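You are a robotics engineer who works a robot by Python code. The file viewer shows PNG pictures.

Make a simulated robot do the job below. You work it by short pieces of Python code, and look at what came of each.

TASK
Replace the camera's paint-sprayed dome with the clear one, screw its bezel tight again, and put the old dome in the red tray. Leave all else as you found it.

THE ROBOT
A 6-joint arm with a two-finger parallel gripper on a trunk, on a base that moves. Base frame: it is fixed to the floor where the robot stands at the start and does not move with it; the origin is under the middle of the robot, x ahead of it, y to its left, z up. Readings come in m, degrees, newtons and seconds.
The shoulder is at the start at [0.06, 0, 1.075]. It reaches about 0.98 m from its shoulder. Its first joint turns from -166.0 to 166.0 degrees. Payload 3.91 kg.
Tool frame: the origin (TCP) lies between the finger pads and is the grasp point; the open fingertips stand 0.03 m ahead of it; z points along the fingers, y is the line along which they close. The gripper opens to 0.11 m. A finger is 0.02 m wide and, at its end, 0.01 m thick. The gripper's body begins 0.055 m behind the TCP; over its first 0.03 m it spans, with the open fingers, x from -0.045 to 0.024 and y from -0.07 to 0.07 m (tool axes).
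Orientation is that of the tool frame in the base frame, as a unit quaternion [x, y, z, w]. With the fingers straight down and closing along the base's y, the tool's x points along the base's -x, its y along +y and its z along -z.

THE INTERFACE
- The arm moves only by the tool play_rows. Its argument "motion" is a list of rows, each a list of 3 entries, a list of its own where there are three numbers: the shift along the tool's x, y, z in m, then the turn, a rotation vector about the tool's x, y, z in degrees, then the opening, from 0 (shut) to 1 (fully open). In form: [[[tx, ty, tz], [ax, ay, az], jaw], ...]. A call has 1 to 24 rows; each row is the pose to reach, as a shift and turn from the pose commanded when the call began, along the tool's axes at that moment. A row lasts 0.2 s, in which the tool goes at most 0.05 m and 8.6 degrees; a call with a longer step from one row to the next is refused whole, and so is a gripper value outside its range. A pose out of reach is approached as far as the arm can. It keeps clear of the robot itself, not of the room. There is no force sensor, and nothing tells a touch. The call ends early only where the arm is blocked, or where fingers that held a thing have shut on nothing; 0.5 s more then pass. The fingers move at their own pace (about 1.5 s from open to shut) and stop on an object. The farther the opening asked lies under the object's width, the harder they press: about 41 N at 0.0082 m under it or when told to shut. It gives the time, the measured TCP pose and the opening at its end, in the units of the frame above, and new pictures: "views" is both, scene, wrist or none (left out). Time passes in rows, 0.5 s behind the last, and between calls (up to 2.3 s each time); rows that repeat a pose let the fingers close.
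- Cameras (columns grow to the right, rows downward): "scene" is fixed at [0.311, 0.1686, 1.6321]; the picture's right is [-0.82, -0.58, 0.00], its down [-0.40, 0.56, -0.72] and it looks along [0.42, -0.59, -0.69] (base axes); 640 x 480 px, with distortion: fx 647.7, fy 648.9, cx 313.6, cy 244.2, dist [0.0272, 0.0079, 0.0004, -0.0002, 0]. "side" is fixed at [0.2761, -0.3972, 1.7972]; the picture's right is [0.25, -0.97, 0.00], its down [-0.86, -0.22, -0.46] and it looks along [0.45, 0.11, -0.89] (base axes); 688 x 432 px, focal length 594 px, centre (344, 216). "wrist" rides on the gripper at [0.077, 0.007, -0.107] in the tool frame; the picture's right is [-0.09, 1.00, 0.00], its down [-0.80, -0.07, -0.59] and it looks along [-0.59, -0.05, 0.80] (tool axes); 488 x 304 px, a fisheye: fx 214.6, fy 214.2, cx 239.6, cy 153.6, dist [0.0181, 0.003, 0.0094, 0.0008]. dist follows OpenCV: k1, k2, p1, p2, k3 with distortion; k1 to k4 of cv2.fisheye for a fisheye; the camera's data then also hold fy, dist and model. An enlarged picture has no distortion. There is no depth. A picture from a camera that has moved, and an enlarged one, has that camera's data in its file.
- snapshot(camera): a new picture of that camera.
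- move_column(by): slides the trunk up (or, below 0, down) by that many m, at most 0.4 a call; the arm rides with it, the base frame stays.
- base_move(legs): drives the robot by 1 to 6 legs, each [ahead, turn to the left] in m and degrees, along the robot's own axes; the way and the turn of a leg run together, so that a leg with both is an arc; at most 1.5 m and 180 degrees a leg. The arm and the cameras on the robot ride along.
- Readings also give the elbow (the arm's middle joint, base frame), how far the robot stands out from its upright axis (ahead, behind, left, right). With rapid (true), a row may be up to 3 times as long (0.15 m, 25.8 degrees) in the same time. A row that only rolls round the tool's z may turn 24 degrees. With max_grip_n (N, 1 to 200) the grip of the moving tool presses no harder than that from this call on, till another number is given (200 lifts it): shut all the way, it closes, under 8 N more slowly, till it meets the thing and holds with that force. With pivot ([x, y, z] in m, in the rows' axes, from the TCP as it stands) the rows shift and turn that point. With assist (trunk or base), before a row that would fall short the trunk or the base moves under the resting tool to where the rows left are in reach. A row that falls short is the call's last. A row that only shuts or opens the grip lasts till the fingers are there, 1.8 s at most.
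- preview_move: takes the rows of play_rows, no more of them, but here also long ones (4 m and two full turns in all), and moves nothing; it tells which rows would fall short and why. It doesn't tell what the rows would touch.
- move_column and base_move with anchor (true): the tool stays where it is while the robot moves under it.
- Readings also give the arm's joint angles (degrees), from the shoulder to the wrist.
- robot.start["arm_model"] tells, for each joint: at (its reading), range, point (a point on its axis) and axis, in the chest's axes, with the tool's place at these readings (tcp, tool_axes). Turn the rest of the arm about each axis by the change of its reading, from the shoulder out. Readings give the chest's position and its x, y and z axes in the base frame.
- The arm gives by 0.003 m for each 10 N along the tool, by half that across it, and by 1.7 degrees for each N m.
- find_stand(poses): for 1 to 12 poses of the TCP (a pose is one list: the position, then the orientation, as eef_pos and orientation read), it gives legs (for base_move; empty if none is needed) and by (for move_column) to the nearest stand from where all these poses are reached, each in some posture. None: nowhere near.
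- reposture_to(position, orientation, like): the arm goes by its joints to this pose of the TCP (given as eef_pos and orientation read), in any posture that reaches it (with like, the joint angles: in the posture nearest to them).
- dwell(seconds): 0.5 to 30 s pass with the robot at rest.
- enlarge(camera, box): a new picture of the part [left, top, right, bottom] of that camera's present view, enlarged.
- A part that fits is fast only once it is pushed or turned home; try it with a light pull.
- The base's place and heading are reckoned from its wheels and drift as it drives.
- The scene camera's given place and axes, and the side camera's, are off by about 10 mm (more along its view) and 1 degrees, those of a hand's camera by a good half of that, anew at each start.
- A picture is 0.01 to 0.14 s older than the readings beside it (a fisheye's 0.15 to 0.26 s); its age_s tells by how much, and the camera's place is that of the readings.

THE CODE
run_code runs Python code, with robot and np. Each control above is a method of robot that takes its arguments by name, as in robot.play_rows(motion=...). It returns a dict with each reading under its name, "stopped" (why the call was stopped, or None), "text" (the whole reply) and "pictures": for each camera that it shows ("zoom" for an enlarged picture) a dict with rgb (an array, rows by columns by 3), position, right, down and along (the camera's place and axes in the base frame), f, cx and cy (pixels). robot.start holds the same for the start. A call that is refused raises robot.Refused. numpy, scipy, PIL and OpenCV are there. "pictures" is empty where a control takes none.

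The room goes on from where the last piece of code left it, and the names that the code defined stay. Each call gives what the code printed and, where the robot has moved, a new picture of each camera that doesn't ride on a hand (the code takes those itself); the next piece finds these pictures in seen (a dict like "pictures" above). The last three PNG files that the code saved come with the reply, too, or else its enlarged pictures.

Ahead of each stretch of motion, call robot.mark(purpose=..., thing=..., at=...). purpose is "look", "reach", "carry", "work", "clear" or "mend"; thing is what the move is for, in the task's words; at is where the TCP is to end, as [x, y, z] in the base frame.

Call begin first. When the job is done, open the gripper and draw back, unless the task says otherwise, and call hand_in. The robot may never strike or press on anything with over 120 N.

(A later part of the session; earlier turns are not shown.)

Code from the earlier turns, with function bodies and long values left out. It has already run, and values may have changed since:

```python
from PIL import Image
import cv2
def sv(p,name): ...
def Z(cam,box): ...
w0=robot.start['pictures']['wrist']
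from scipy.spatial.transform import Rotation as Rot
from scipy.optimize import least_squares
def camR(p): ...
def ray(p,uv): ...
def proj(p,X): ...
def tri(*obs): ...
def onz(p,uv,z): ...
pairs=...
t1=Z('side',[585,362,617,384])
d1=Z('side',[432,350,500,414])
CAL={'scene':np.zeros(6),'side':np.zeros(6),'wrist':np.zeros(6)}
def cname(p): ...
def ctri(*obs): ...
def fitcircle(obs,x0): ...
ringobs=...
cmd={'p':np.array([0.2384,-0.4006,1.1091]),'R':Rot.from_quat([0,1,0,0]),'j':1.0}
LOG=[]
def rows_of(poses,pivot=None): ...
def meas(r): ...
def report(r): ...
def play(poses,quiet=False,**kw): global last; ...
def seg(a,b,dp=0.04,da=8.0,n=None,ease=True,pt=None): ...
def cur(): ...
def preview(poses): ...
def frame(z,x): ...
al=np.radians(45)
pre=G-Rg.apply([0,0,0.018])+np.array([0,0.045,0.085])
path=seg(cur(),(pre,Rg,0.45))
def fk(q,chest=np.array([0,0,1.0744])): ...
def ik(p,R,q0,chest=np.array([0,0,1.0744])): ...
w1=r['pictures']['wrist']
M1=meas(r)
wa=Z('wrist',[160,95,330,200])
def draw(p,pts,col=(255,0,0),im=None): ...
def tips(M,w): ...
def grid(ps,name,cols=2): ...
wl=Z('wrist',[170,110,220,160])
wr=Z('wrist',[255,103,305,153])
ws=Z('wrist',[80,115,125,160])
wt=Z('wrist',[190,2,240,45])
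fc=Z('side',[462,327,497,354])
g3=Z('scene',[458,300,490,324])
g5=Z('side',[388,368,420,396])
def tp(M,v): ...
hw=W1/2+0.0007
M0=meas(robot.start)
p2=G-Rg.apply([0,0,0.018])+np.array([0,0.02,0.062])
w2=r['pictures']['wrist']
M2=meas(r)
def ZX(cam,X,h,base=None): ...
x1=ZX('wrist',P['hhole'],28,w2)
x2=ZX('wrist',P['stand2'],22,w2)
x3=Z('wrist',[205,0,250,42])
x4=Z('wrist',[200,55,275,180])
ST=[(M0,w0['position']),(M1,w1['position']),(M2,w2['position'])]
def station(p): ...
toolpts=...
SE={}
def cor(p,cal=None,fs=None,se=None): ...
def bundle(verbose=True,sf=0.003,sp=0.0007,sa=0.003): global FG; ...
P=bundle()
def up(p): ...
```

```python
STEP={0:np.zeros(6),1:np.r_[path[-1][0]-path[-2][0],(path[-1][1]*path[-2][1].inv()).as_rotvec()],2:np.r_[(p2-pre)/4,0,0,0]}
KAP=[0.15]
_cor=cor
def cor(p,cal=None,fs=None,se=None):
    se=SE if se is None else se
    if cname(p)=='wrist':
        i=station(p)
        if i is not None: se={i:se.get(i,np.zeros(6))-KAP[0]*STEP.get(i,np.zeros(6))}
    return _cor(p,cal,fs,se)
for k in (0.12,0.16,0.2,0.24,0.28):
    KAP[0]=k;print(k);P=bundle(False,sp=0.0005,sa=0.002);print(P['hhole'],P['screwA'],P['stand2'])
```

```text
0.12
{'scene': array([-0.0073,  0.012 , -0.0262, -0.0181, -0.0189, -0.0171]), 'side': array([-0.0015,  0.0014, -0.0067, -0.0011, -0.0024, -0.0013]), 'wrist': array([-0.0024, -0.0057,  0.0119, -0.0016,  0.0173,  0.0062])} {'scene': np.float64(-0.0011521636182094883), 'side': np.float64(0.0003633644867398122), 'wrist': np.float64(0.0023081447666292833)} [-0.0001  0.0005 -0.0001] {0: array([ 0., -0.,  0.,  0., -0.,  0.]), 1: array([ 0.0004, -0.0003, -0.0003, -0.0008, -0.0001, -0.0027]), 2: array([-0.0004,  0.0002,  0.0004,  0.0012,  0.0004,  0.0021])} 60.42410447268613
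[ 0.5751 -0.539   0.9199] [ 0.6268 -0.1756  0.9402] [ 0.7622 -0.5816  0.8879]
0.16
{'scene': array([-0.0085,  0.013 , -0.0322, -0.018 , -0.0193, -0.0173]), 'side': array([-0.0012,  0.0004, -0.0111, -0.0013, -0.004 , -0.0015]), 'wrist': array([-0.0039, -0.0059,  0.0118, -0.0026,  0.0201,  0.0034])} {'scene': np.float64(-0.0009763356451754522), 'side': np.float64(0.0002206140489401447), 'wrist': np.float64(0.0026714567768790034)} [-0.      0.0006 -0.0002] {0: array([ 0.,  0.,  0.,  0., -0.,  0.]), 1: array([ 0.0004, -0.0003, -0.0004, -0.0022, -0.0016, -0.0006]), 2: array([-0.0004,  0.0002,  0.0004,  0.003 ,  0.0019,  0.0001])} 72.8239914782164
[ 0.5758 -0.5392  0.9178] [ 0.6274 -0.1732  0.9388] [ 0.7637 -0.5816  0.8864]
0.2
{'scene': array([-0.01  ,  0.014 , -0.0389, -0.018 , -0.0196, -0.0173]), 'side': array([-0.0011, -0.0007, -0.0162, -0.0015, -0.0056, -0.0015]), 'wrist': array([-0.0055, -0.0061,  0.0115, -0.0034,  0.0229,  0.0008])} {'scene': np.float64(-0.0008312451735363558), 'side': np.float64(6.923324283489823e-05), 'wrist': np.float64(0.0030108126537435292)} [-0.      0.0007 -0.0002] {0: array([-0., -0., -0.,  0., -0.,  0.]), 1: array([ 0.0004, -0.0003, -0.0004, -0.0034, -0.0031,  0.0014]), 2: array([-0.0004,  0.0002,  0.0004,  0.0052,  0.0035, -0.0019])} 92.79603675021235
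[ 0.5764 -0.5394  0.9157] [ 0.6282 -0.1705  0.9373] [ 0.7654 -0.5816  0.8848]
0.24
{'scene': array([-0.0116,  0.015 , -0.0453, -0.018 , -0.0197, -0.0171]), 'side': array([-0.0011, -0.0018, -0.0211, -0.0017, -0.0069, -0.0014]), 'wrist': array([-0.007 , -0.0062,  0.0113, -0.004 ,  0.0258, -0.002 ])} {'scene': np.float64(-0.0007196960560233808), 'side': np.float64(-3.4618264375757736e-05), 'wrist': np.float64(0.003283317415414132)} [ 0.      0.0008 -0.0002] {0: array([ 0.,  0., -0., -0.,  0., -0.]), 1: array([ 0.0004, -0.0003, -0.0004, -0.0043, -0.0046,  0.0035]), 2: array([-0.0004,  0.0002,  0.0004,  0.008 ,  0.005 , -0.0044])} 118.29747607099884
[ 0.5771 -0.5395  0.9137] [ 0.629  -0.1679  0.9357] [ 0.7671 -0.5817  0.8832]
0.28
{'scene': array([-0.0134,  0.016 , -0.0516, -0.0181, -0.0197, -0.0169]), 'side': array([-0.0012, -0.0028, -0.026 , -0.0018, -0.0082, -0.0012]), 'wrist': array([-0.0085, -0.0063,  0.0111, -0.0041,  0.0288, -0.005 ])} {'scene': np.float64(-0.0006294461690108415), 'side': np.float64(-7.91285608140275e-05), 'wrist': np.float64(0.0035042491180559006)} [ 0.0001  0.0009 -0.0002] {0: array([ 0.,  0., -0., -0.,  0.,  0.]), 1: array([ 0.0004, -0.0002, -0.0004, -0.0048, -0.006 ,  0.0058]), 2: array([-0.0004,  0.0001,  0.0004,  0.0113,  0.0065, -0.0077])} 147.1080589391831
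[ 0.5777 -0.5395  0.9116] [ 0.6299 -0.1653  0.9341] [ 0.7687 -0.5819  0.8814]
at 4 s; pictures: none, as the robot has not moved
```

```python
KAP[0]=0.085;P=bundle(False,sp=0.0005,sa=0.002);print(P['hhole'],P['screwA'],P['stand2'],P['tip'])
zc=P['hhole'][2]-0.016
a_=(onz(cor(x4),(180,393),zc)+onz(cor(x4),(316,385),zc))/2; b_=(onz(cor(x4),(174,260),zc)+onz(cor(x4),(301,255),zc))/2; print(a_,b_)
ax=P['tip']-a_;ax[2]=0;ax/=np.linalg.norm(ax)
Rg=frame(ax*np.cos(al)+np.array([0,0,-1])*np.sin(al),[0,0,1])
G=a_+ax*0.021; print(G)
def glide(wps,dp=0.04,da=8.0,pt=None,minn=3,smooth=True):
    """flowing path through waypoints (pose tuples), rounded corners, eased at both ends"""
    pts=[cur()]+list(wps); dense=[pts[0]]
    for a,b in zip(pts[:-1],pts[1:]): dense+=seg(a,b,dp=dp/12,da=da/12,pt=pt)
    Pp=np.array([d[0] for d in dense]);Q=np.array([d[1].as_quat() for d in dense]);J=np.array([d[2] for d in dense])
    for i in range(1,len(Q)):
        if Q[i]@Q[i-1]<0: Q[i]*=-1
    A=np.c_[Pp,Q,J]
    if smooth and len(wps)>1:
        B=A.copy()
        for i in range(len(A)):
            h=min(8,i,len(A)-1-i); B[i]=A[i-h:i+h+1].mean(0)
        A=B
    Rr=Rot.from_quat(A[:,3:7])
    c=np.maximum(np.linalg.norm(np.diff(A[:,:3],axis=0),axis=1)/dp,np.degrees((Rr[:-1].inv()*Rr[1:]).magnitude())/da)+1e-9
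    s=np.r_[0,np.cumsum(c)];n=minn
    while True:
        w=np.array([min(1,(i+1)*0.45,[0.12,0.5,0.9][n-1-i] if n-1-i<3 else 1) for i in range(n)])
        if w.sum()>=s[-1]: break
        n+=1
    t=np.cumsum(w)/w.sum()*s[-1]
    O=np.array([np.interp(t,s,A[:,k]) for k in range(8)]).T
    return [(o[:3],Rot.from_quat(o[3:7]),float(np.clip(o[7],0,1))) for o in O]
p3=G-Rg.apply([0,0,0.019])+np.array([0,0.004,0.016])
robot.mark(purpose='reach',thing='screwdriver',at=[float(x) for x in p3])
pa=glide([(p3,Rg,0.41)],dp=0.02)
r=play(pa,views='wrist')
def newstation(r,pa):
    w=r['pictures']['wrist'];M=meas(r);ST.append((M,w['position']));STEP[len(ST)-1]=np.r_[pa[-1][0]-pa[-2][0],(pa[-1][1]*pa[-2][1].inv()).as_rotvec()];return w,M,r['width']
w3,M3,W3=newstation(r,pa)
x5=ZX('wrist',P['hhole'],28,w3);x6=ZX('wrist',P['stand2'],22,w3);x7=Z('wrist',[180,50,300,215]);
y10=ZX('side',tp(M3,[0,0,0.02]),28)
grid([x5,x6,x7,y10],'a.png')
```

```text
{'scene': array([-0.0136,  0.0147, -0.0528, -0.0191, -0.0188, -0.0184]), 'side': array([-0.0016, -0.0038, -0.0269, -0.0033, -0.0075, -0.0018]), 'wrist': array([-0.002 , -0.0069,  0.0095, -0.0078,  0.0212,  0.0035])} {'scene': np.float64(-0.0011021950122434086), 'side': np.float64(-0.0008858684661268515), 'wrist': np.float64(0.0007734410332734739)} [0.0003 0.0011 0.0011] {0: array([ 0.,  0.,  0., -0., -0.,  0.]), 1: array([ 0.0005, -0.    ,  0.    ,  0.0005, -0.0008, -0.0032]), 2: array([ 0.0003, -0.    , -0.001 ,  0.0013, -0.0028,  0.0033])} 80.07855265868886
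[ 0.5749 -0.5394  0.9158] [ 0.6292 -0.1656  0.9344] [ 0.7684 -0.583   0.8811] [ 0.5638 -0.7408  0.8885]
[ 0.5719 -0.5419  0.8998] [ 0.5704 -0.5784  0.8998]
[ 0.571  -0.5629  0.8998]
t 5.8 p [ 0.5711 -0.5438  0.9325] err mm [-0.5  1.7  3.3] rot(tool) [0.03 0.22 0.14] w 0.0467 q [37.6, 53.6, 0.0, 75.8, -63.8, 40.3, -77.8] 
a.png cell 700 500
at 6 s; pictures: scene, side, a.png
```

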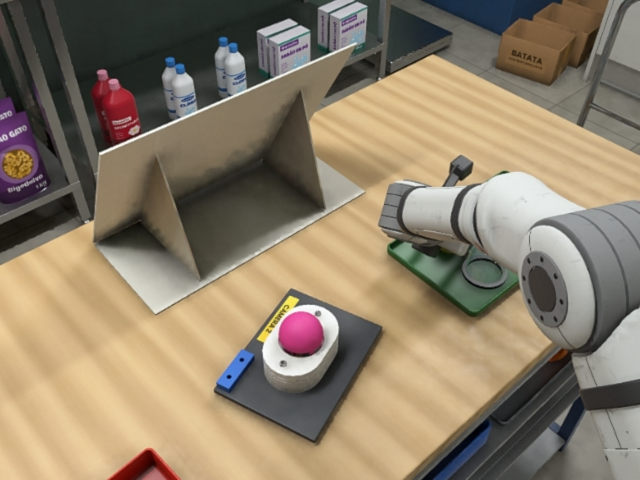

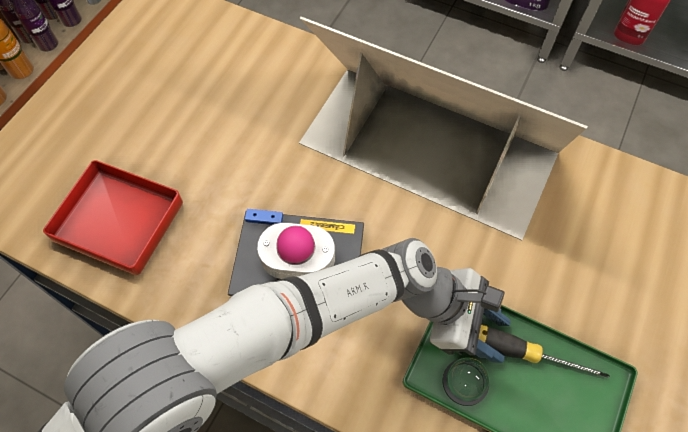

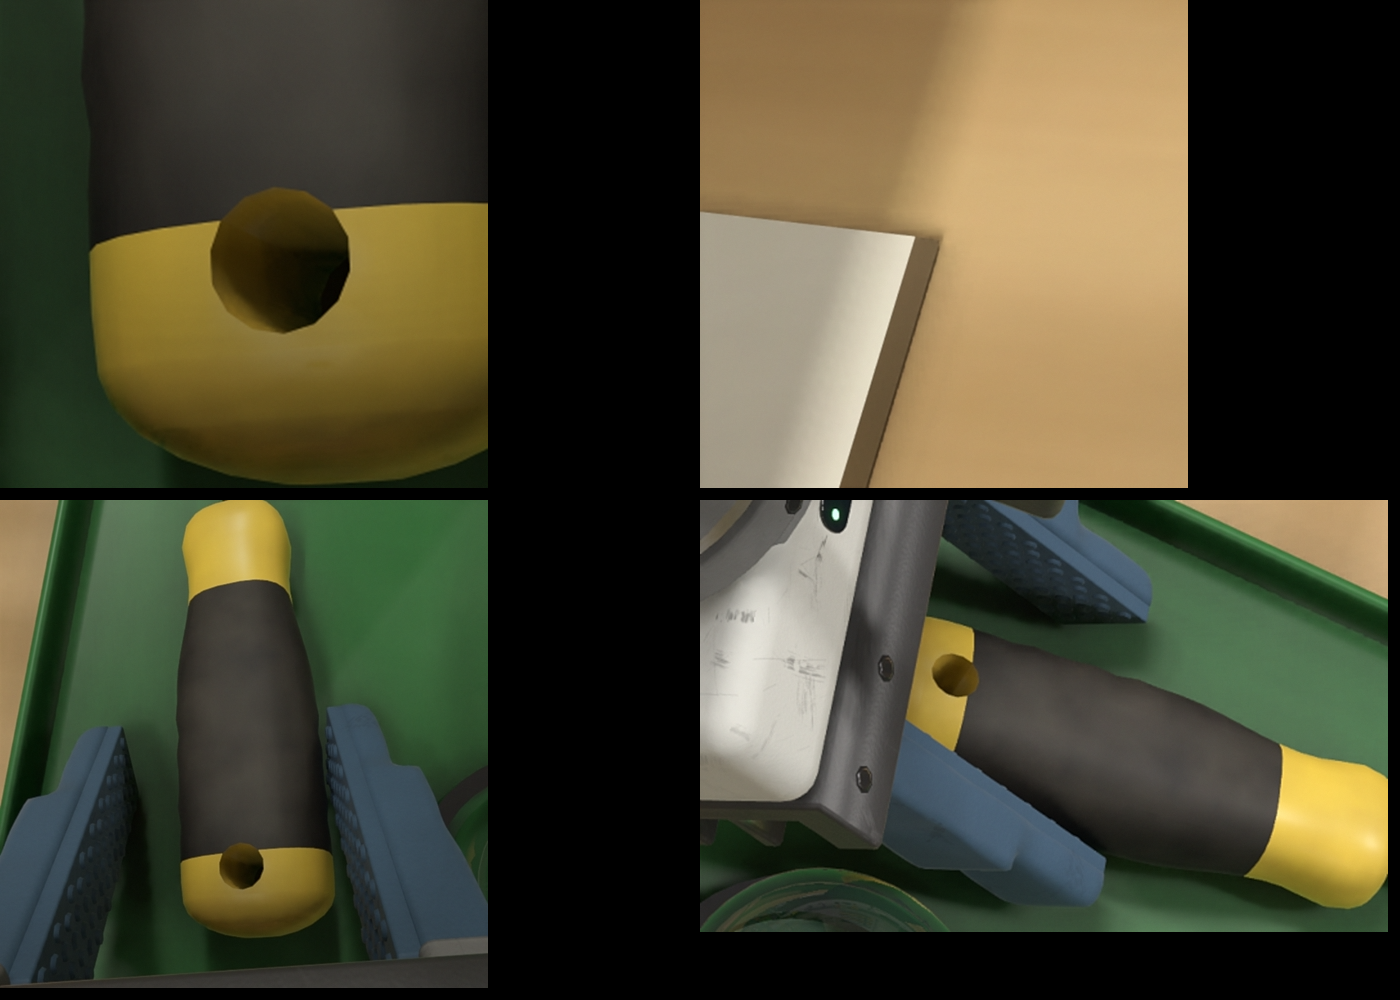

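```python
pairs['hhole']+=((x5,(280,260)),(y10,(255.5,175)))
pairs['stand2']+=((x6,(215,237)),)
pairs['f3Lp']=((y10,(446,622-500)),(x7,(122,227))); toolpts['f3Lp']=(3,1,-1,W3)
pairs['f3Rp']=((y10,(406,857-500)),(x7,(327,207))); toolpts['f3Rp']=(3,1,1,W3)
import inspect
_ls=least_squares
def least_squares(f,x0,**k):
    if 'max_nfev' in k:
        s=_ls(f,x0,x_scale=0.01,max_nfev=20); k['max_nfev']=40; return _ls(f,s.x,**k)
    return _ls(f,x0,**k)
for k in (0.05,0.08,0.11):
    for c in CAL: CAL[c]=np.zeros(6)
    SE.clear()
    KAP[0]=k;print(k);P=bundle(False,sp=0.0005,sa=0.002);print(P['hhole'],P['screwA'],P['stand2'],P['tip'])
```

```text
0.05
{'scene': array([-0.0053,  0.0066,  0.0039, -0.0186, -0.0122, -0.0117]), 'side': array([ 0.0014,  0.004 ,  0.0175, -0.0018,  0.0024,  0.0062]), 'wrist': array([-0.0001, -0.005 ,  0.015 ,  0.0018,  0.0156,  0.0132])} {'scene': np.float64(-6.482335897753254e-05), 'side': np.float64(0.001084266813964303), 'wrist': np.float64(-0.0013706420050726832)} [-0.0003 -0.0002 -0.0002] {0: array([-0., -0., -0.,  0., -0., -0.]), 1: array([ 0.0001, -0.0003, -0.0001,  0.0009,  0.0004, -0.0145]), 2: array([-0.0016,  0.0009,  0.0026, -0.0021, -0.0043,  0.0013]), 3: array([ 0.0012, -0.0005, -0.0014,  0.0009,  0.0081,  0.0027])} 111.92459632046345
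[ 0.5719 -0.5375  0.9284] [ 0.6252 -0.1878  0.9472] [ 0.7525 -0.5808  0.8964] [ 0.5593 -0.7267  0.903 ]
0.08
{'scene': array([-0.006 ,  0.0078, -0.0001, -0.0183, -0.013 , -0.0121]), 'side': array([ 0.0017,  0.0035,  0.0145, -0.0019,  0.001 ,  0.0055]), 'wrist': array([-0.0013, -0.0053,  0.015 ,  0.0005,  0.0179,  0.0119])} {'scene': np.float64(-2.1974347978189507e-05), 'side': np.float64(0.0010128935602783733), 'wrist': np.float64(-0.0010982018576809309)} [-0.0003 -0.0002 -0.0003] {0: array([ 0., -0.,  0.,  0.,  0.,  0.]), 1: array([ 0.0001, -0.0003, -0.0001,  0.    , -0.0005, -0.01  ]), 2: array([-0.0014,  0.0009,  0.0024, -0.0009, -0.003 ,  0.0008]), 3: array([ 0.001 , -0.0004, -0.0013,  0.001 ,  0.011 ,  0.0031])} 125.51917927419136
[ 0.5727 -0.5377  0.9264] [ 0.6257 -0.186   0.9457] [ 0.7539 -0.5808  0.8949] [ 0.5599 -0.7276  0.9015]
0.11
{'scene': array([-0.0068,  0.009 , -0.0053, -0.018 , -0.0138, -0.0124]), 'side': array([ 0.0016,  0.0029,  0.0105, -0.0017, -0.0002,  0.0048]), 'wrist': array([-0.0024, -0.0055,  0.0149, -0.0005,  0.0198,  0.0106])} {'scene': np.float64(-4.7259940061592245e-05), 'side': np.float64(0.0008796385314379059), 'wrist': np.float64(-0.0008115347816545053)} [-0.0002 -0.0001 -0.0003] {0: array([-0.,  0., -0., -0., -0.,  0.]), 1: array([ 0.0001, -0.0003, -0.0001, -0.001 , -0.0015, -0.0063]), 2: array([-0.0013,  0.0008,  0.0022,  0.0002, -0.0018,  0.0002]), 3: array([ 0.0009, -0.0004, -0.0012,  0.0009,  0.0142,  0.0035])} 144.13926197376176
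[ 0.5735 -0.538   0.9244] [ 0.6263 -0.1838  0.9442] [ 0.7555 -0.5809  0.8934] [ 0.5606 -0.7288  0.8999]
at 6 s; pictures: none, as the robot has not moved
```

```python
print(onz(fc,(428,91),0.93),onz(y10,(255.5,175),0.93))
t1b=Z('side',[585,362,617,384]); g3b=Z('scene',[458,300,490,324]); g5b=Z('side',[388,368,420,396]); d1b=Z('side',[432,350,500,414])
def shift(a,b):
    f=lambda p:cv2.cvtColor(p['rgb'],cv2.COLOR_RGB2GRAY).astype(np.float32)
    return cv2.phaseCorrelate(cv2.GaussianBlur(f(a),(0,0),2),cv2.GaussianBlur(f(b),(0,0),2),cv2.createHanningWindow(a['rgb'].shape[1::-1],cv2.CV_32F))
bl=lambda a,b:((a['rgb'].astype(int)+b['rgb'])//2).astype(np.uint8)
grid([bl(t1,t1b),bl(g3,g3b),bl(g5,g5b),bl(d1,d1b)],'a.png')
sv(Z('scene',[380,215,520,320]),'b.png')
Image.fromarray(w3['rgb']).resize((976,608),Image.LANCZOS).save('c.png')
```

```text
[ 0.5751 -0.5378  0.93  ] [ 0.5752 -0.5382  0.93  ]
a.png cell 700 500
at 6 s; pictures: a.png, b.png, c.png
```

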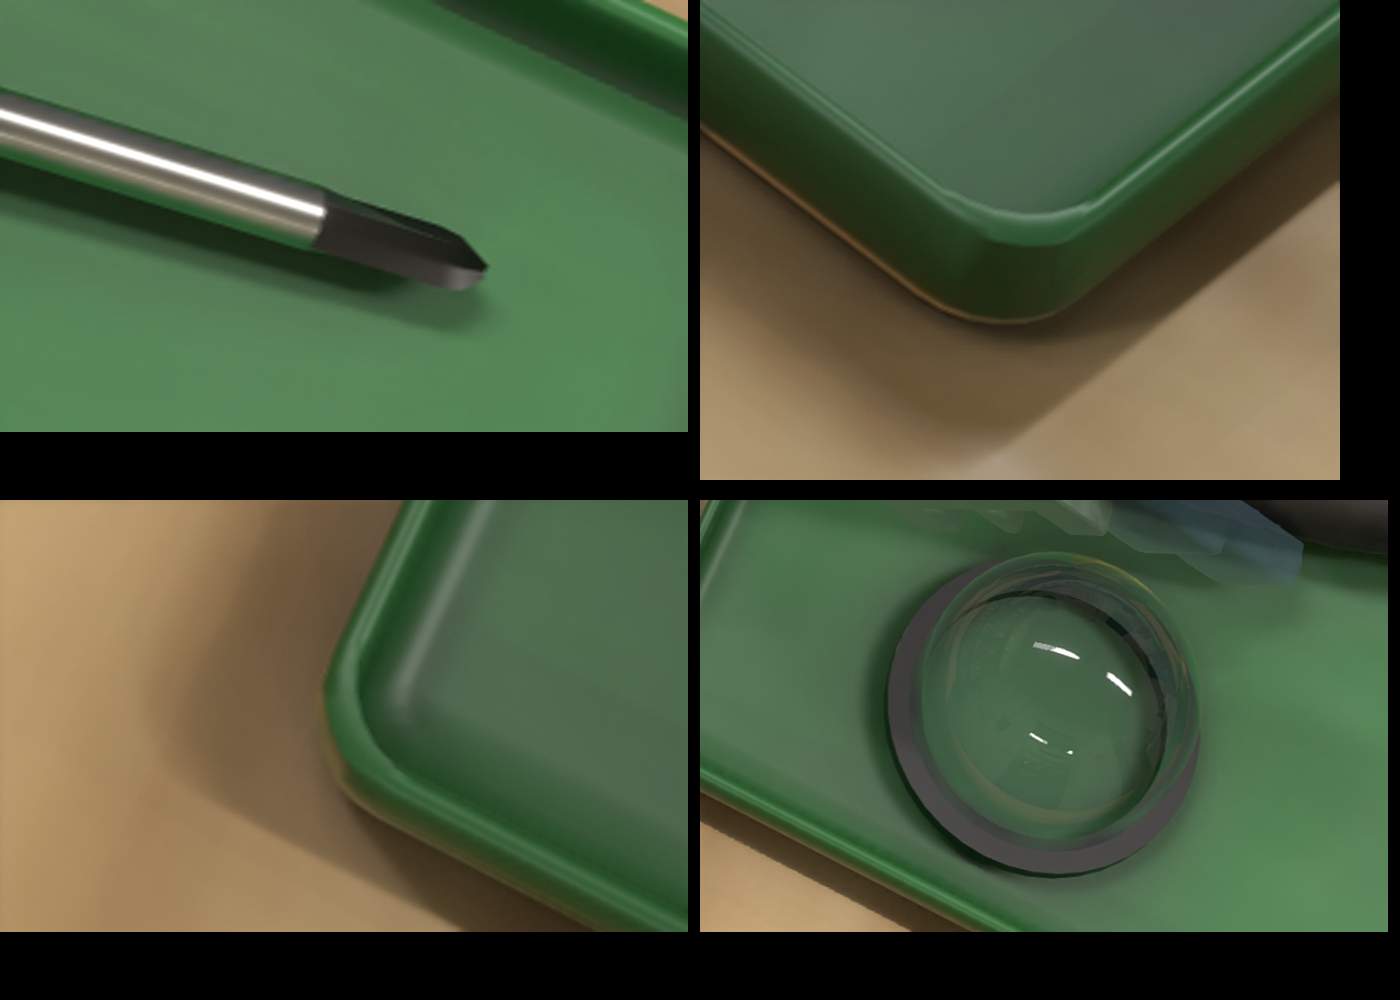

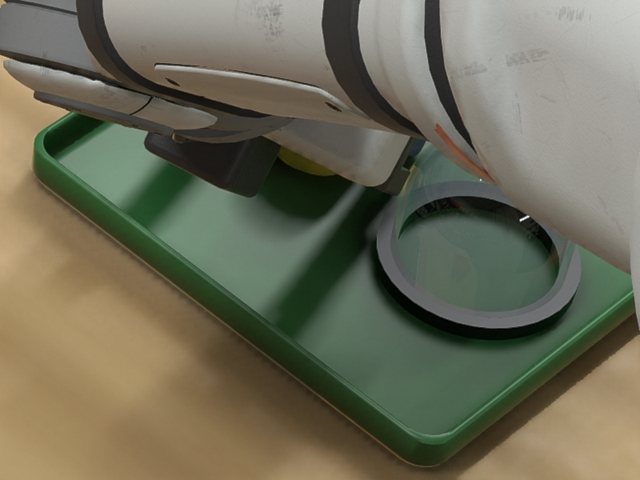

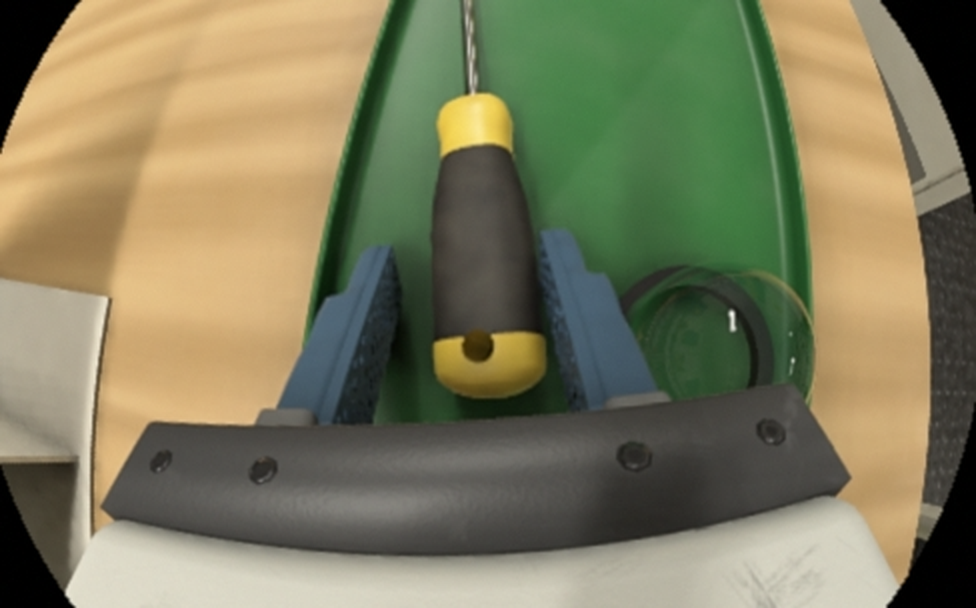

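```python
pairs_all=dict(pairs)
for k in list(pairs):
    if k not in toolpts: pairs[k]=tuple(o for o in pairs[k] if not (cname(o[0])=='wrist' and station(o[0]) in (1,2)))
KAP[0]=0
for c in CAL: CAL[c]=np.zeros(6)
SE.clear()
P=bundle(True,sp=0.0005,sa=0.002)
print(fitcircle(ringobs,[0.49,-0.51,0.95,0.033]))
for k in ('hhole','stand2','tip','shaftend'):
    for p,uv in pairs_all[k]:
        if cname(p)=='wrist': print(k,station(p),(onz(cor(p),uv,P[k][2])-P[k])*1000)
```

```text
{'scene': array([-0.0062,  0.0042, -0.0134, -0.0181, -0.0124, -0.0113]), 'side': array([-0.0008,  0.0007,  0.0016, -0.002 ,  0.0004,  0.0063]), 'wrist': array([ 0.0029, -0.0041,  0.0128,  0.0071,  0.0033,  0.0106])} {'scene': np.float64(-0.0005283406105522674), 'side': np.float64(0.0003361431337604704), 'wrist': np.float64(0.0003552842112409026)} [-0.0001  0.0003 -0.0001] {0: array([ 0., -0.,  0., -0.,  0.,  0.]), 1: array([ 0.    , -0.0002, -0.    , -0.0001,  0.0003, -0.0003]), 2: array([-0.0005,  0.0001, -0.0002,  0.    ,  0.0001, -0.0002]), 3: array([ 0.0004, -0.    ,  0.0002, -0.0003,  0.0001,  0.0004])} 25.57070362815693
screwA [ 0.6235 -0.1825  0.9535] [0. 0.]
screwB [ 0.6355 -0.2746  0.9535] [0. 0.]
hole1 [ 0.6815 -0.1403  0.9218] [0.0002 0.0002]
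hole2 [ 0.6854 -0.1705  0.9218] [0. 0.]
pl_nl [ 0.5422 -0.1388  0.9099] [0.0001 0.0001]
pl_nr [ 0.568  -0.3382  0.9099] [0.0001 0.0001]
pl_fr [ 0.7167 -0.3184  0.9099] [0.0001 0.0001]
lab1 [ 0.7093 -0.3046  0.91  ] [0. 0.]
lab2 [ 0.6932 -0.3073  0.9099] [0. 0.]
lab3 [ 0.6972 -0.2148  0.91  ] [0.0001 0.0001]
blk1 [ 0.6885 -0.1238  0.9217] [0.0005 0.0005]
blk2 [ 0.6696 -0.1267  0.9217] [0.0003 0.0003]
blk3 [ 0.6966 -0.1842  0.9218] [0.0003 0.0003]
tip [ 0.5566 -0.7271  0.9099] [0.0001 0.0001]
shaftend [ 0.557  -0.711   0.9118] [0.0002 0.0002]
hhole [ 0.5694 -0.5359  0.9349] [0.0002 0.0002 0.0001 0.0002]
stand1 [ 0.8494 -0.1671  0.9026] [0.0001 0.0001]
stand2 [ 0.7521 -0.58    0.9025] [0. 0. 0.]
stand3 [ 0.791  -0.5893  1.1659] [0. 0.]
stand4 [ 0.8884 -0.1763  1.1659] [0. 0.]
gtray1 [ 0.6427 -0.4762  0.9132] [0.0004 0.0004]
gtray2 [ 0.5753 -0.7623  0.9132] [0.0001 0.0001]
gtray3 [ 0.4738 -0.4356  0.9132] [0.0009 0.0009]
red [ 0.6901 -0.0087  0.9228] [0.0009 0.0009]
(array([ 0.4985, -0.5228,  0.9093,  0.0339]), np.float64(0.0004692824762559458))
hhole 1 [ 4.5242 -0.7002  0.    ]
hhole 2 [ 2.1633 -1.2236  0.    ]
hhole 3 [-0.0065 -0.0355  0.    ]
stand2 1 [1.3893 4.9875 0.    ]
stand2 2 [-5.515  1.123  0.   ]
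stand2 3 [ 0.0021 -0.0218  0.    ]
tip 1 [8.9631 1.8754 0.    ]
tip 2 [3.3391 8.8823 0.    ]
shaftend 1 [8.7468 0.7771 0.    ]
shaftend 2 [3.2464 6.8102 0.    ]
at 6 s; pictures: none, as the robot has not moved
```

```python
zc=P['hhole'][2]-0.016
e=[onz(cor(x7),uv,zc) for uv in [(181,362),(333,355),(177,205),(317,200),(258,437),(183,45),(291,42)]]
print(np.array(e)); a_=(e[0]+e[1])/2
ax=P['tip']-a_;ax[2]=0;ax/=np.linalg.norm(ax); print(ax, Rg.apply([0,0,1]))
Rg=frame(ax*np.cos(al)+np.array([0,0,-1])*np.sin(al),[0,0,1])
G=a_+ax*0.021
pg=G-Rg.apply([0,0,0.022]); pg[2]=0.9342; print(G,pg)
robot.mark(purpose='reach',thing='screwdriver',at=[float(x) for x in pg])
r=play([(cmd['p']+[0,0,0.005],Rg,0.41),(pg,Rg,0.39),(pg,Rg,0.0)],views='wrist')
grid([Z('wrist',[180,50,300,215]),Z('side',[430,305,620,420])],'a.png')
```

```text
[[ 0.5838 -0.5397  0.9189]
 [ 0.5495 -0.5371  0.9189]
 [ 0.5811 -0.5769  0.9189]
 [ 0.5481 -0.5736  0.9189]
 [ 0.5684 -0.5211  0.9189]
 [ 0.5755 -0.6182  0.9189]
 [ 0.5489 -0.6148  0.9189]]
[-0.0533 -0.9986  0.    ] [-0.0287 -0.7065 -0.7071]
[ 0.5655 -0.5594  0.9189] [ 0.5664 -0.5438  0.9342]
t 7.0 p [ 0.5663 -0.543   0.9334] err mm [-0.1  0.8 -0.8] rot(tool) [-0.02  0.   -0.08] w 0.0326 q [37.8, 52.7, 0.0, 77.1, -63.9, 40.4, -77.2] 
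a.png cell 700 500
at 7 s; pictures: scene, side, a.png
```

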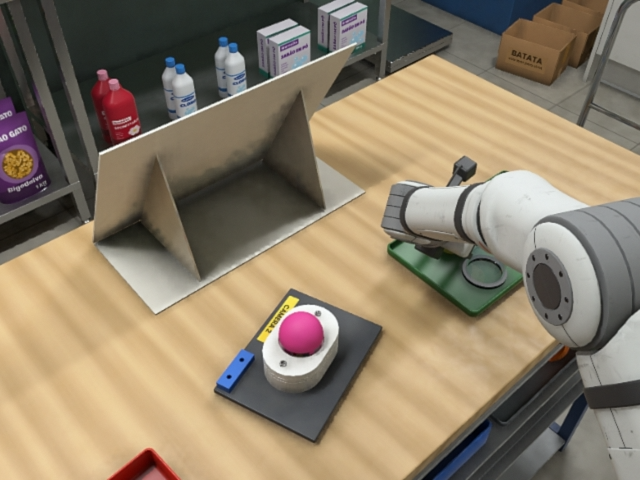

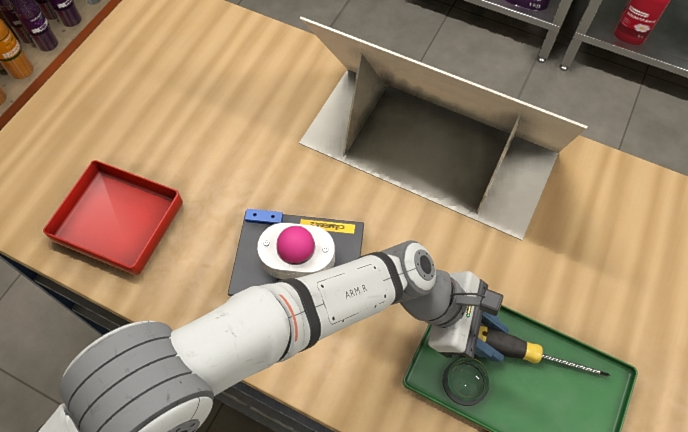

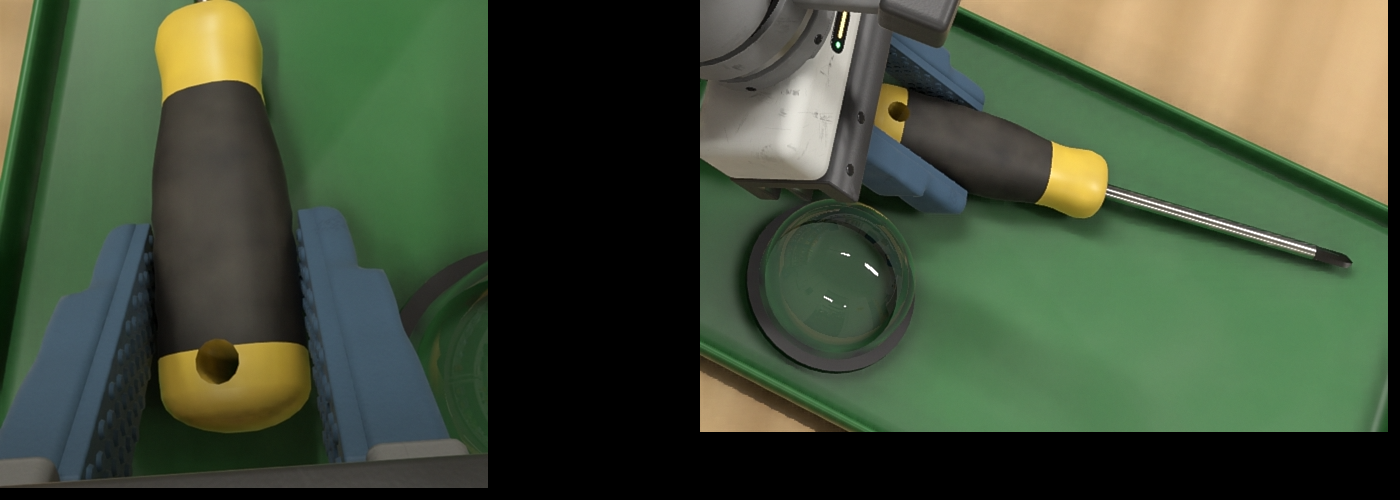

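```python
Mg=(cmd['p'].copy(),cmd['R']); GRASP=Mg
tt=Z('side',[585,362,617,384]); 
tipw=P['tip']+[0.001,0,0]; Gw=np.array([0.5655,-0.5594,0.9192])
tip_t=Mg[1].inv().apply(tipw-Mg[0]); G_t=Mg[1].inv().apply(Gw-Mg[0]); d_t=(tip_t-G_t)/np.linalg.norm(tip_t-G_t)
print(tip_t,G_t,d_t,np.degrees(np.arctan2(d_t[0],d_t[2])))
TIP0=tipw.copy(); DIR0=(tipw-Gw)/np.linalg.norm(tipw-Gw)
def Rdrv(d,yaw):
    # tool orientation that holds the driver axis d (tool frame) straight down; yaw 0 = camera toward the robot
    base=Rot.from_euler('z',yaw,degrees=True)*Rot.from_quat([0,1,0,0])
    v=np.cross(d,[0,0,1.]);s=np.linalg.norm(v)
    return base*Rot.from_rotvec(v/max(s,1e-12)*np.arctan2(s,d[2]))
A=P['screwA'].copy();B=P['screwB'].copy()
Rh=Rdrv(d_t,-28)
ph=A+[0,0,0.015]-Rh.apply(tip_t)
qn=np.array(last['joint angles'])
w_1=(Mg[0]+[0,0.0,0.07],Mg[1],0)
w_3=(ph+[0,0,0.05],Rh,0)
q1,_=ik(w_1[0],w_1[1],qn); q3,c=ik(w_3[0],w_3[1],[15,10,0,100,-20,25,10]);print(q1,q3,c)
mid=[fk(q1+(q3-q1)*s)+(0,) for s in (0.25,0.5,0.75)]
pa=glide([w_1]+mid+[w_3,(ph,Rh,0)],dp=0.035)
q=qn
for p,R,j in pa:
    q,c=ik(p,R,q);print(np.round(q),p,p+R.apply(tip_t))
preview(pa)
```

```text
[ 0.1126 -0.001   0.1469] [0.0004 0.     0.0216] [ 0.667  -0.0061  0.745 ] 41.835642278949244
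[ 37.8273  47.2821  -0.      75.582  -57.1385  43.7425 -86.267 ] [ 14.7258   7.4186  -0.     105.7154 -18.9196  27.0044  27.0862] 1.2437133266965449e-23
[ 38.  52.  -0.  77. -62.  41. -79.] [ 0.5664 -0.5438  0.9493] [ 0.5576 -0.7271  0.925 ]
[ 38.  49.  -0.  76. -59.  42. -83.] [ 0.5664 -0.5438  0.9794] [ 0.5576 -0.7271  0.9551]
[ 37.  46.   0.  76. -56.  43. -83.] [ 0.5706 -0.5338  1.0096] [ 0.557  -0.7163  0.9824]
[ 36.  44.  -0.  78. -53.  43. -78.] [ 0.5791 -0.5138  1.0226] [ 0.5564 -0.6943  0.9888]
[ 35.  42.  -0.  80. -51.  42. -71.] [ 0.5875 -0.4938  1.0349] [ 0.5568 -0.6716  0.9936]
[ 33.  39.  -0.  82. -49.  41. -65.] [ 0.596  -0.4738  1.0471] [ 0.5583 -0.6481  0.9976]
[ 32.  37.   0.  83. -47.  40. -58.] [ 0.6037 -0.4535  1.0593] [ 0.56   -0.6234  1.0003]
[ 31.  35.  -0.  85. -45.  39. -52.] [ 0.6089 -0.4326  1.0711] [ 0.5598 -0.5964  1.0001]
[ 30.  33.   0.  87. -42.  38. -46.] [ 0.6134 -0.4115  1.0827] [ 0.5606 -0.568   0.9992]
[ 28.  30.   0.  88. -40.  37. -40.] [ 0.6179 -0.3904  1.0944] [ 0.5631 -0.5389  0.9984]
[ 27.  28.  -0.  90. -38.  36. -33.] [ 0.6223 -0.3693  1.1061] [ 0.5674 -0.5091  0.9978]
[ 26.  26.   0.  92. -36.  35. -27.] [ 0.6246 -0.3482  1.1173] [ 0.5707 -0.4774  0.9961]
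[ 24.  24.   0.  93. -33.  34. -21.] [ 0.6251 -0.3271  1.1281] [ 0.5736 -0.444   0.9941]
[ 23.  22.   0.  95. -31.  33. -15.] [ 0.6255 -0.3061  1.1389] [ 0.5784 -0.41    0.9932]
[ 22.  19.  -0.  97. -29.  32.  -8.] [ 0.626  -0.285   1.1497] [ 0.5851 -0.3757  0.9936]
[ 20.  17.  -0.  98. -28.  31.  -1.] [ 0.6255 -0.2642  1.1603] [ 0.5923 -0.3408  0.9951]
[ 19.  15.   0. 100. -25.  31.   4.] [ 0.6226 -0.2441  1.1701] [ 0.5974 -0.3047  0.997 ]
[ 18.  13.   0. 102. -22.  30.  10.] [ 0.6192 -0.2241  1.1797] [ 0.6033 -0.2684  1.0007]
[ 17.  11.   0. 103. -20.  29.  17.] [ 0.6158 -0.2042  1.1894] [ 0.6107 -0.2324  1.0065]
[ 15.   8.   0. 105. -19.  27.  24.] [ 0.6124 -0.1843  1.1976] [ 0.6195 -0.197   1.013 ]
[ 15.   9.  -0. 109. -22.  23.  31.] [ 0.611  -0.176   1.1738] [ 0.6235 -0.1825  0.9892]
[ 15.  10.   0. 110. -25.  21.  33.] [ 0.611 -0.176  1.157] [ 0.6235 -0.1825  0.9725]
[ 15.  10.   0. 111. -25.  20.  34.] [ 0.611 -0.176  1.153] [ 0.6235 -0.1825  0.9685]
every row is in reach
at 7 s; pictures: scene, side, 067_zoom.png
```

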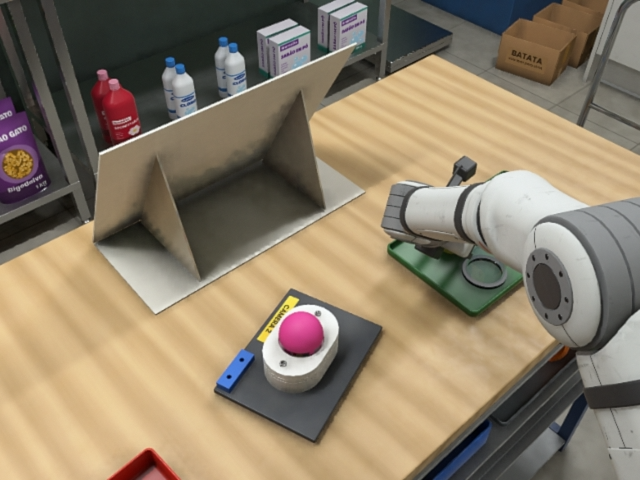

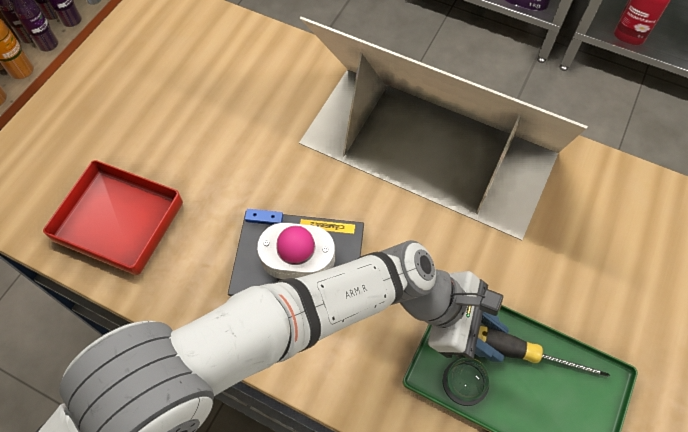

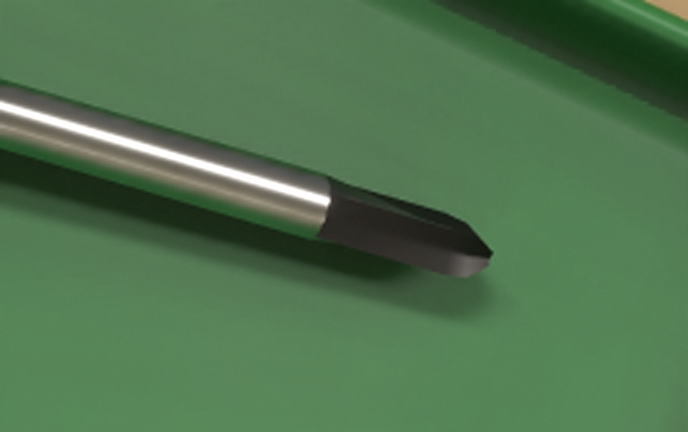

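```python
ph=A+[0,0,0.033]-Rh.apply(tip_t)
mid2=[(m[0]+[0,0,dz],m[1],0) for m,dz in zip(mid,(0.012,0.024,0.024))]
pa=glide([w_1]+mid2+[(ph+[0,0,0.035],Rh,0),(ph,Rh,0)],dp=0.035)
CARRY=[w_1]+mid2
robot.mark(purpose='carry',thing='screwdriver',at=[float(x) for x in ph])
r=play(pa,views='wrist')
w4,M4,W4=newstation(r,pa)
a1=ZX('scene',A+[0,0,0.02],22);a2=ZX('side',A+[0,0,0.02],20);a3=ZX('scene',tp(M4,G_t),50);a4=ZX('side',tp(M4,G_t),50)
grid([a1,a2,a3,a4],'a.png')
Image.fromarray(w4['rgb']).resize((976,608),Image.LANCZOS).save('c.png')
```

```text
t 11.9 p [ 0.6109 -0.1754  1.1717] err mm [-0.1  0.6  0.7] rot(tool) [ 0.28  0.07 -0.24] w 0.032 q [14.6, 8.9, 0.0, 108.9, -23.1, 22.8, 31.5] 
a.png cell 700 500
at 12 s; pictures: scene, side, a.png, c.png
```

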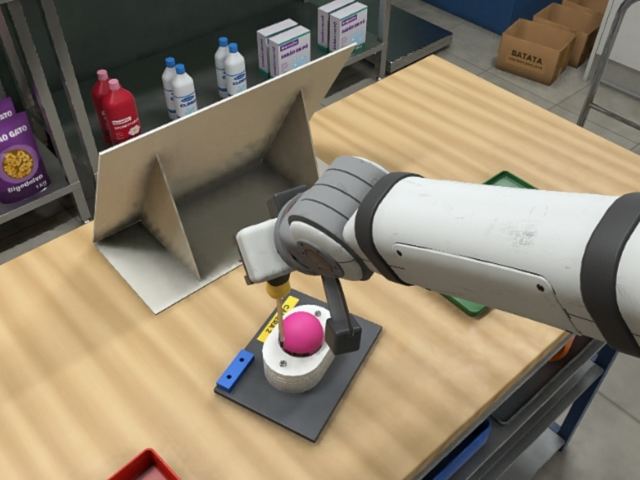

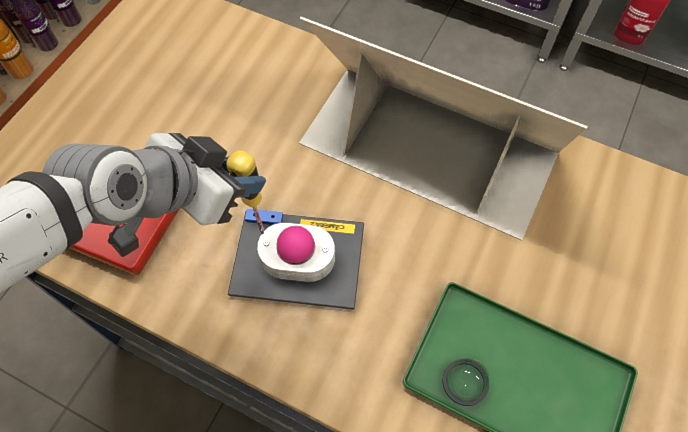

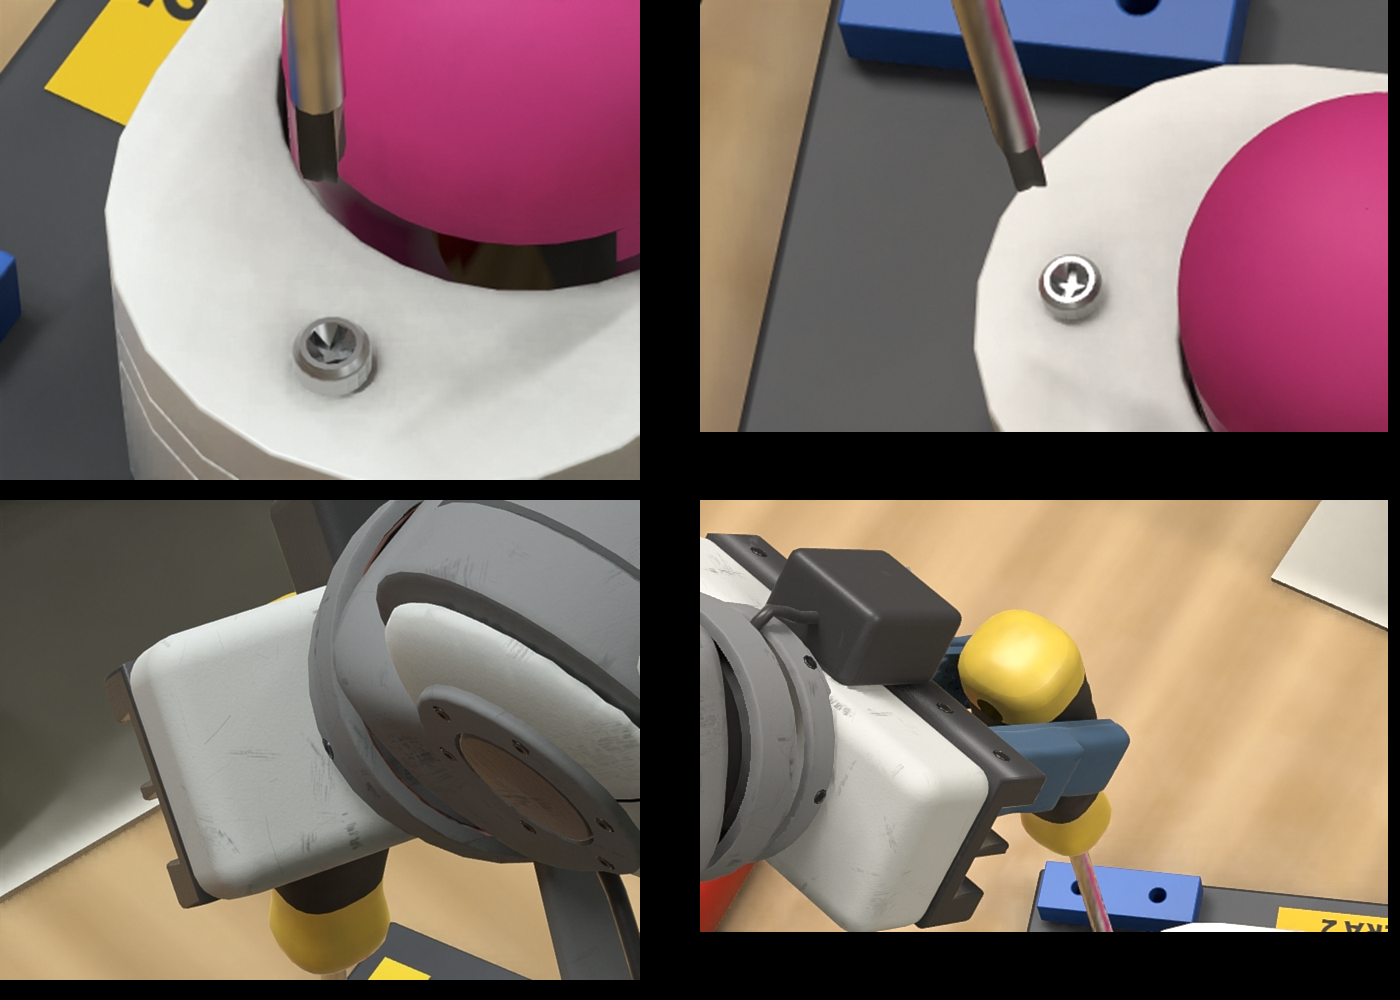

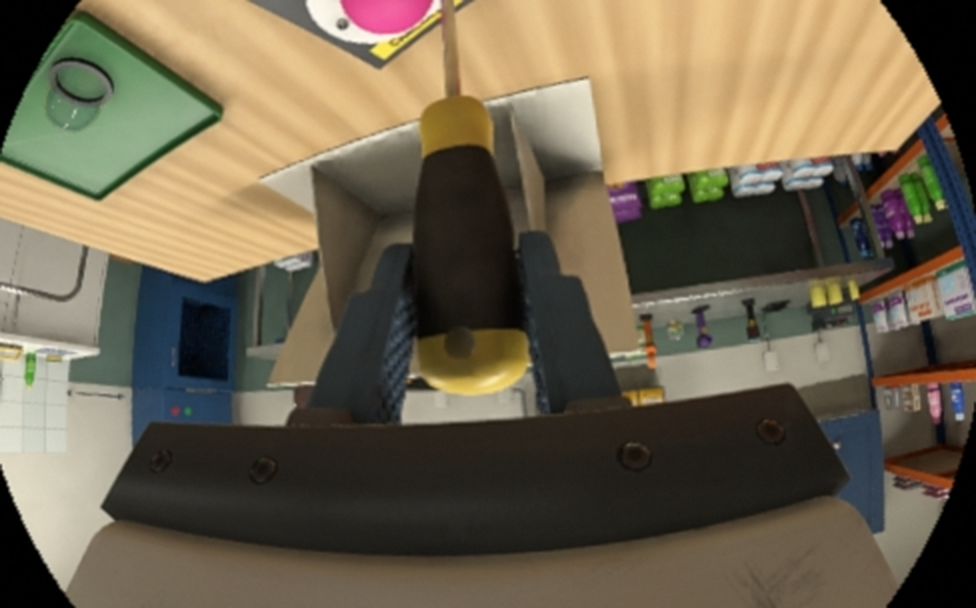

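```python
T=ctri((a1,(322,181)),(a2,(333,188)));print(T,T[0]-A, tp(M4,tip_t))
b1=ZX('scene',T[0]+[0,0,0.005],12);b2=ZX('side',T[0]+[0,0,0.005],12);b3=ZX('scene',T[0]+[0,0,0.06],36);b4=ZX('side',T[0]+[0,0,0.06],24)
grid([b1,b2,b3,b4],'a.png')
c1=ZX('wrist',P['stand1'],16,w4);c2=ZX('wrist',P['stand2'],16,w4);c3=ZX('wrist',P['lab1'],30,w4);c4=ZX('wrist',P['stand3'],16,w4);c5=ZX('wrist',P['stand4'],16,w4);c6=ZX('side',tp(M4,[0,-0.016,0.03]),14)
grid([c1,c2,c3,c4,c5,c6],'b.png')
```

```text
(array([ 0.6225, -0.1816,  0.9867]), [0.0003199856342356642, 0.0003199856342358476]) [-0.001   0.0008  0.0332] [ 0.6227 -0.1828  0.9871]
a.png cell 700 500
b.png cell 700 500
at 12 s; pictures: a.png, b.png
```

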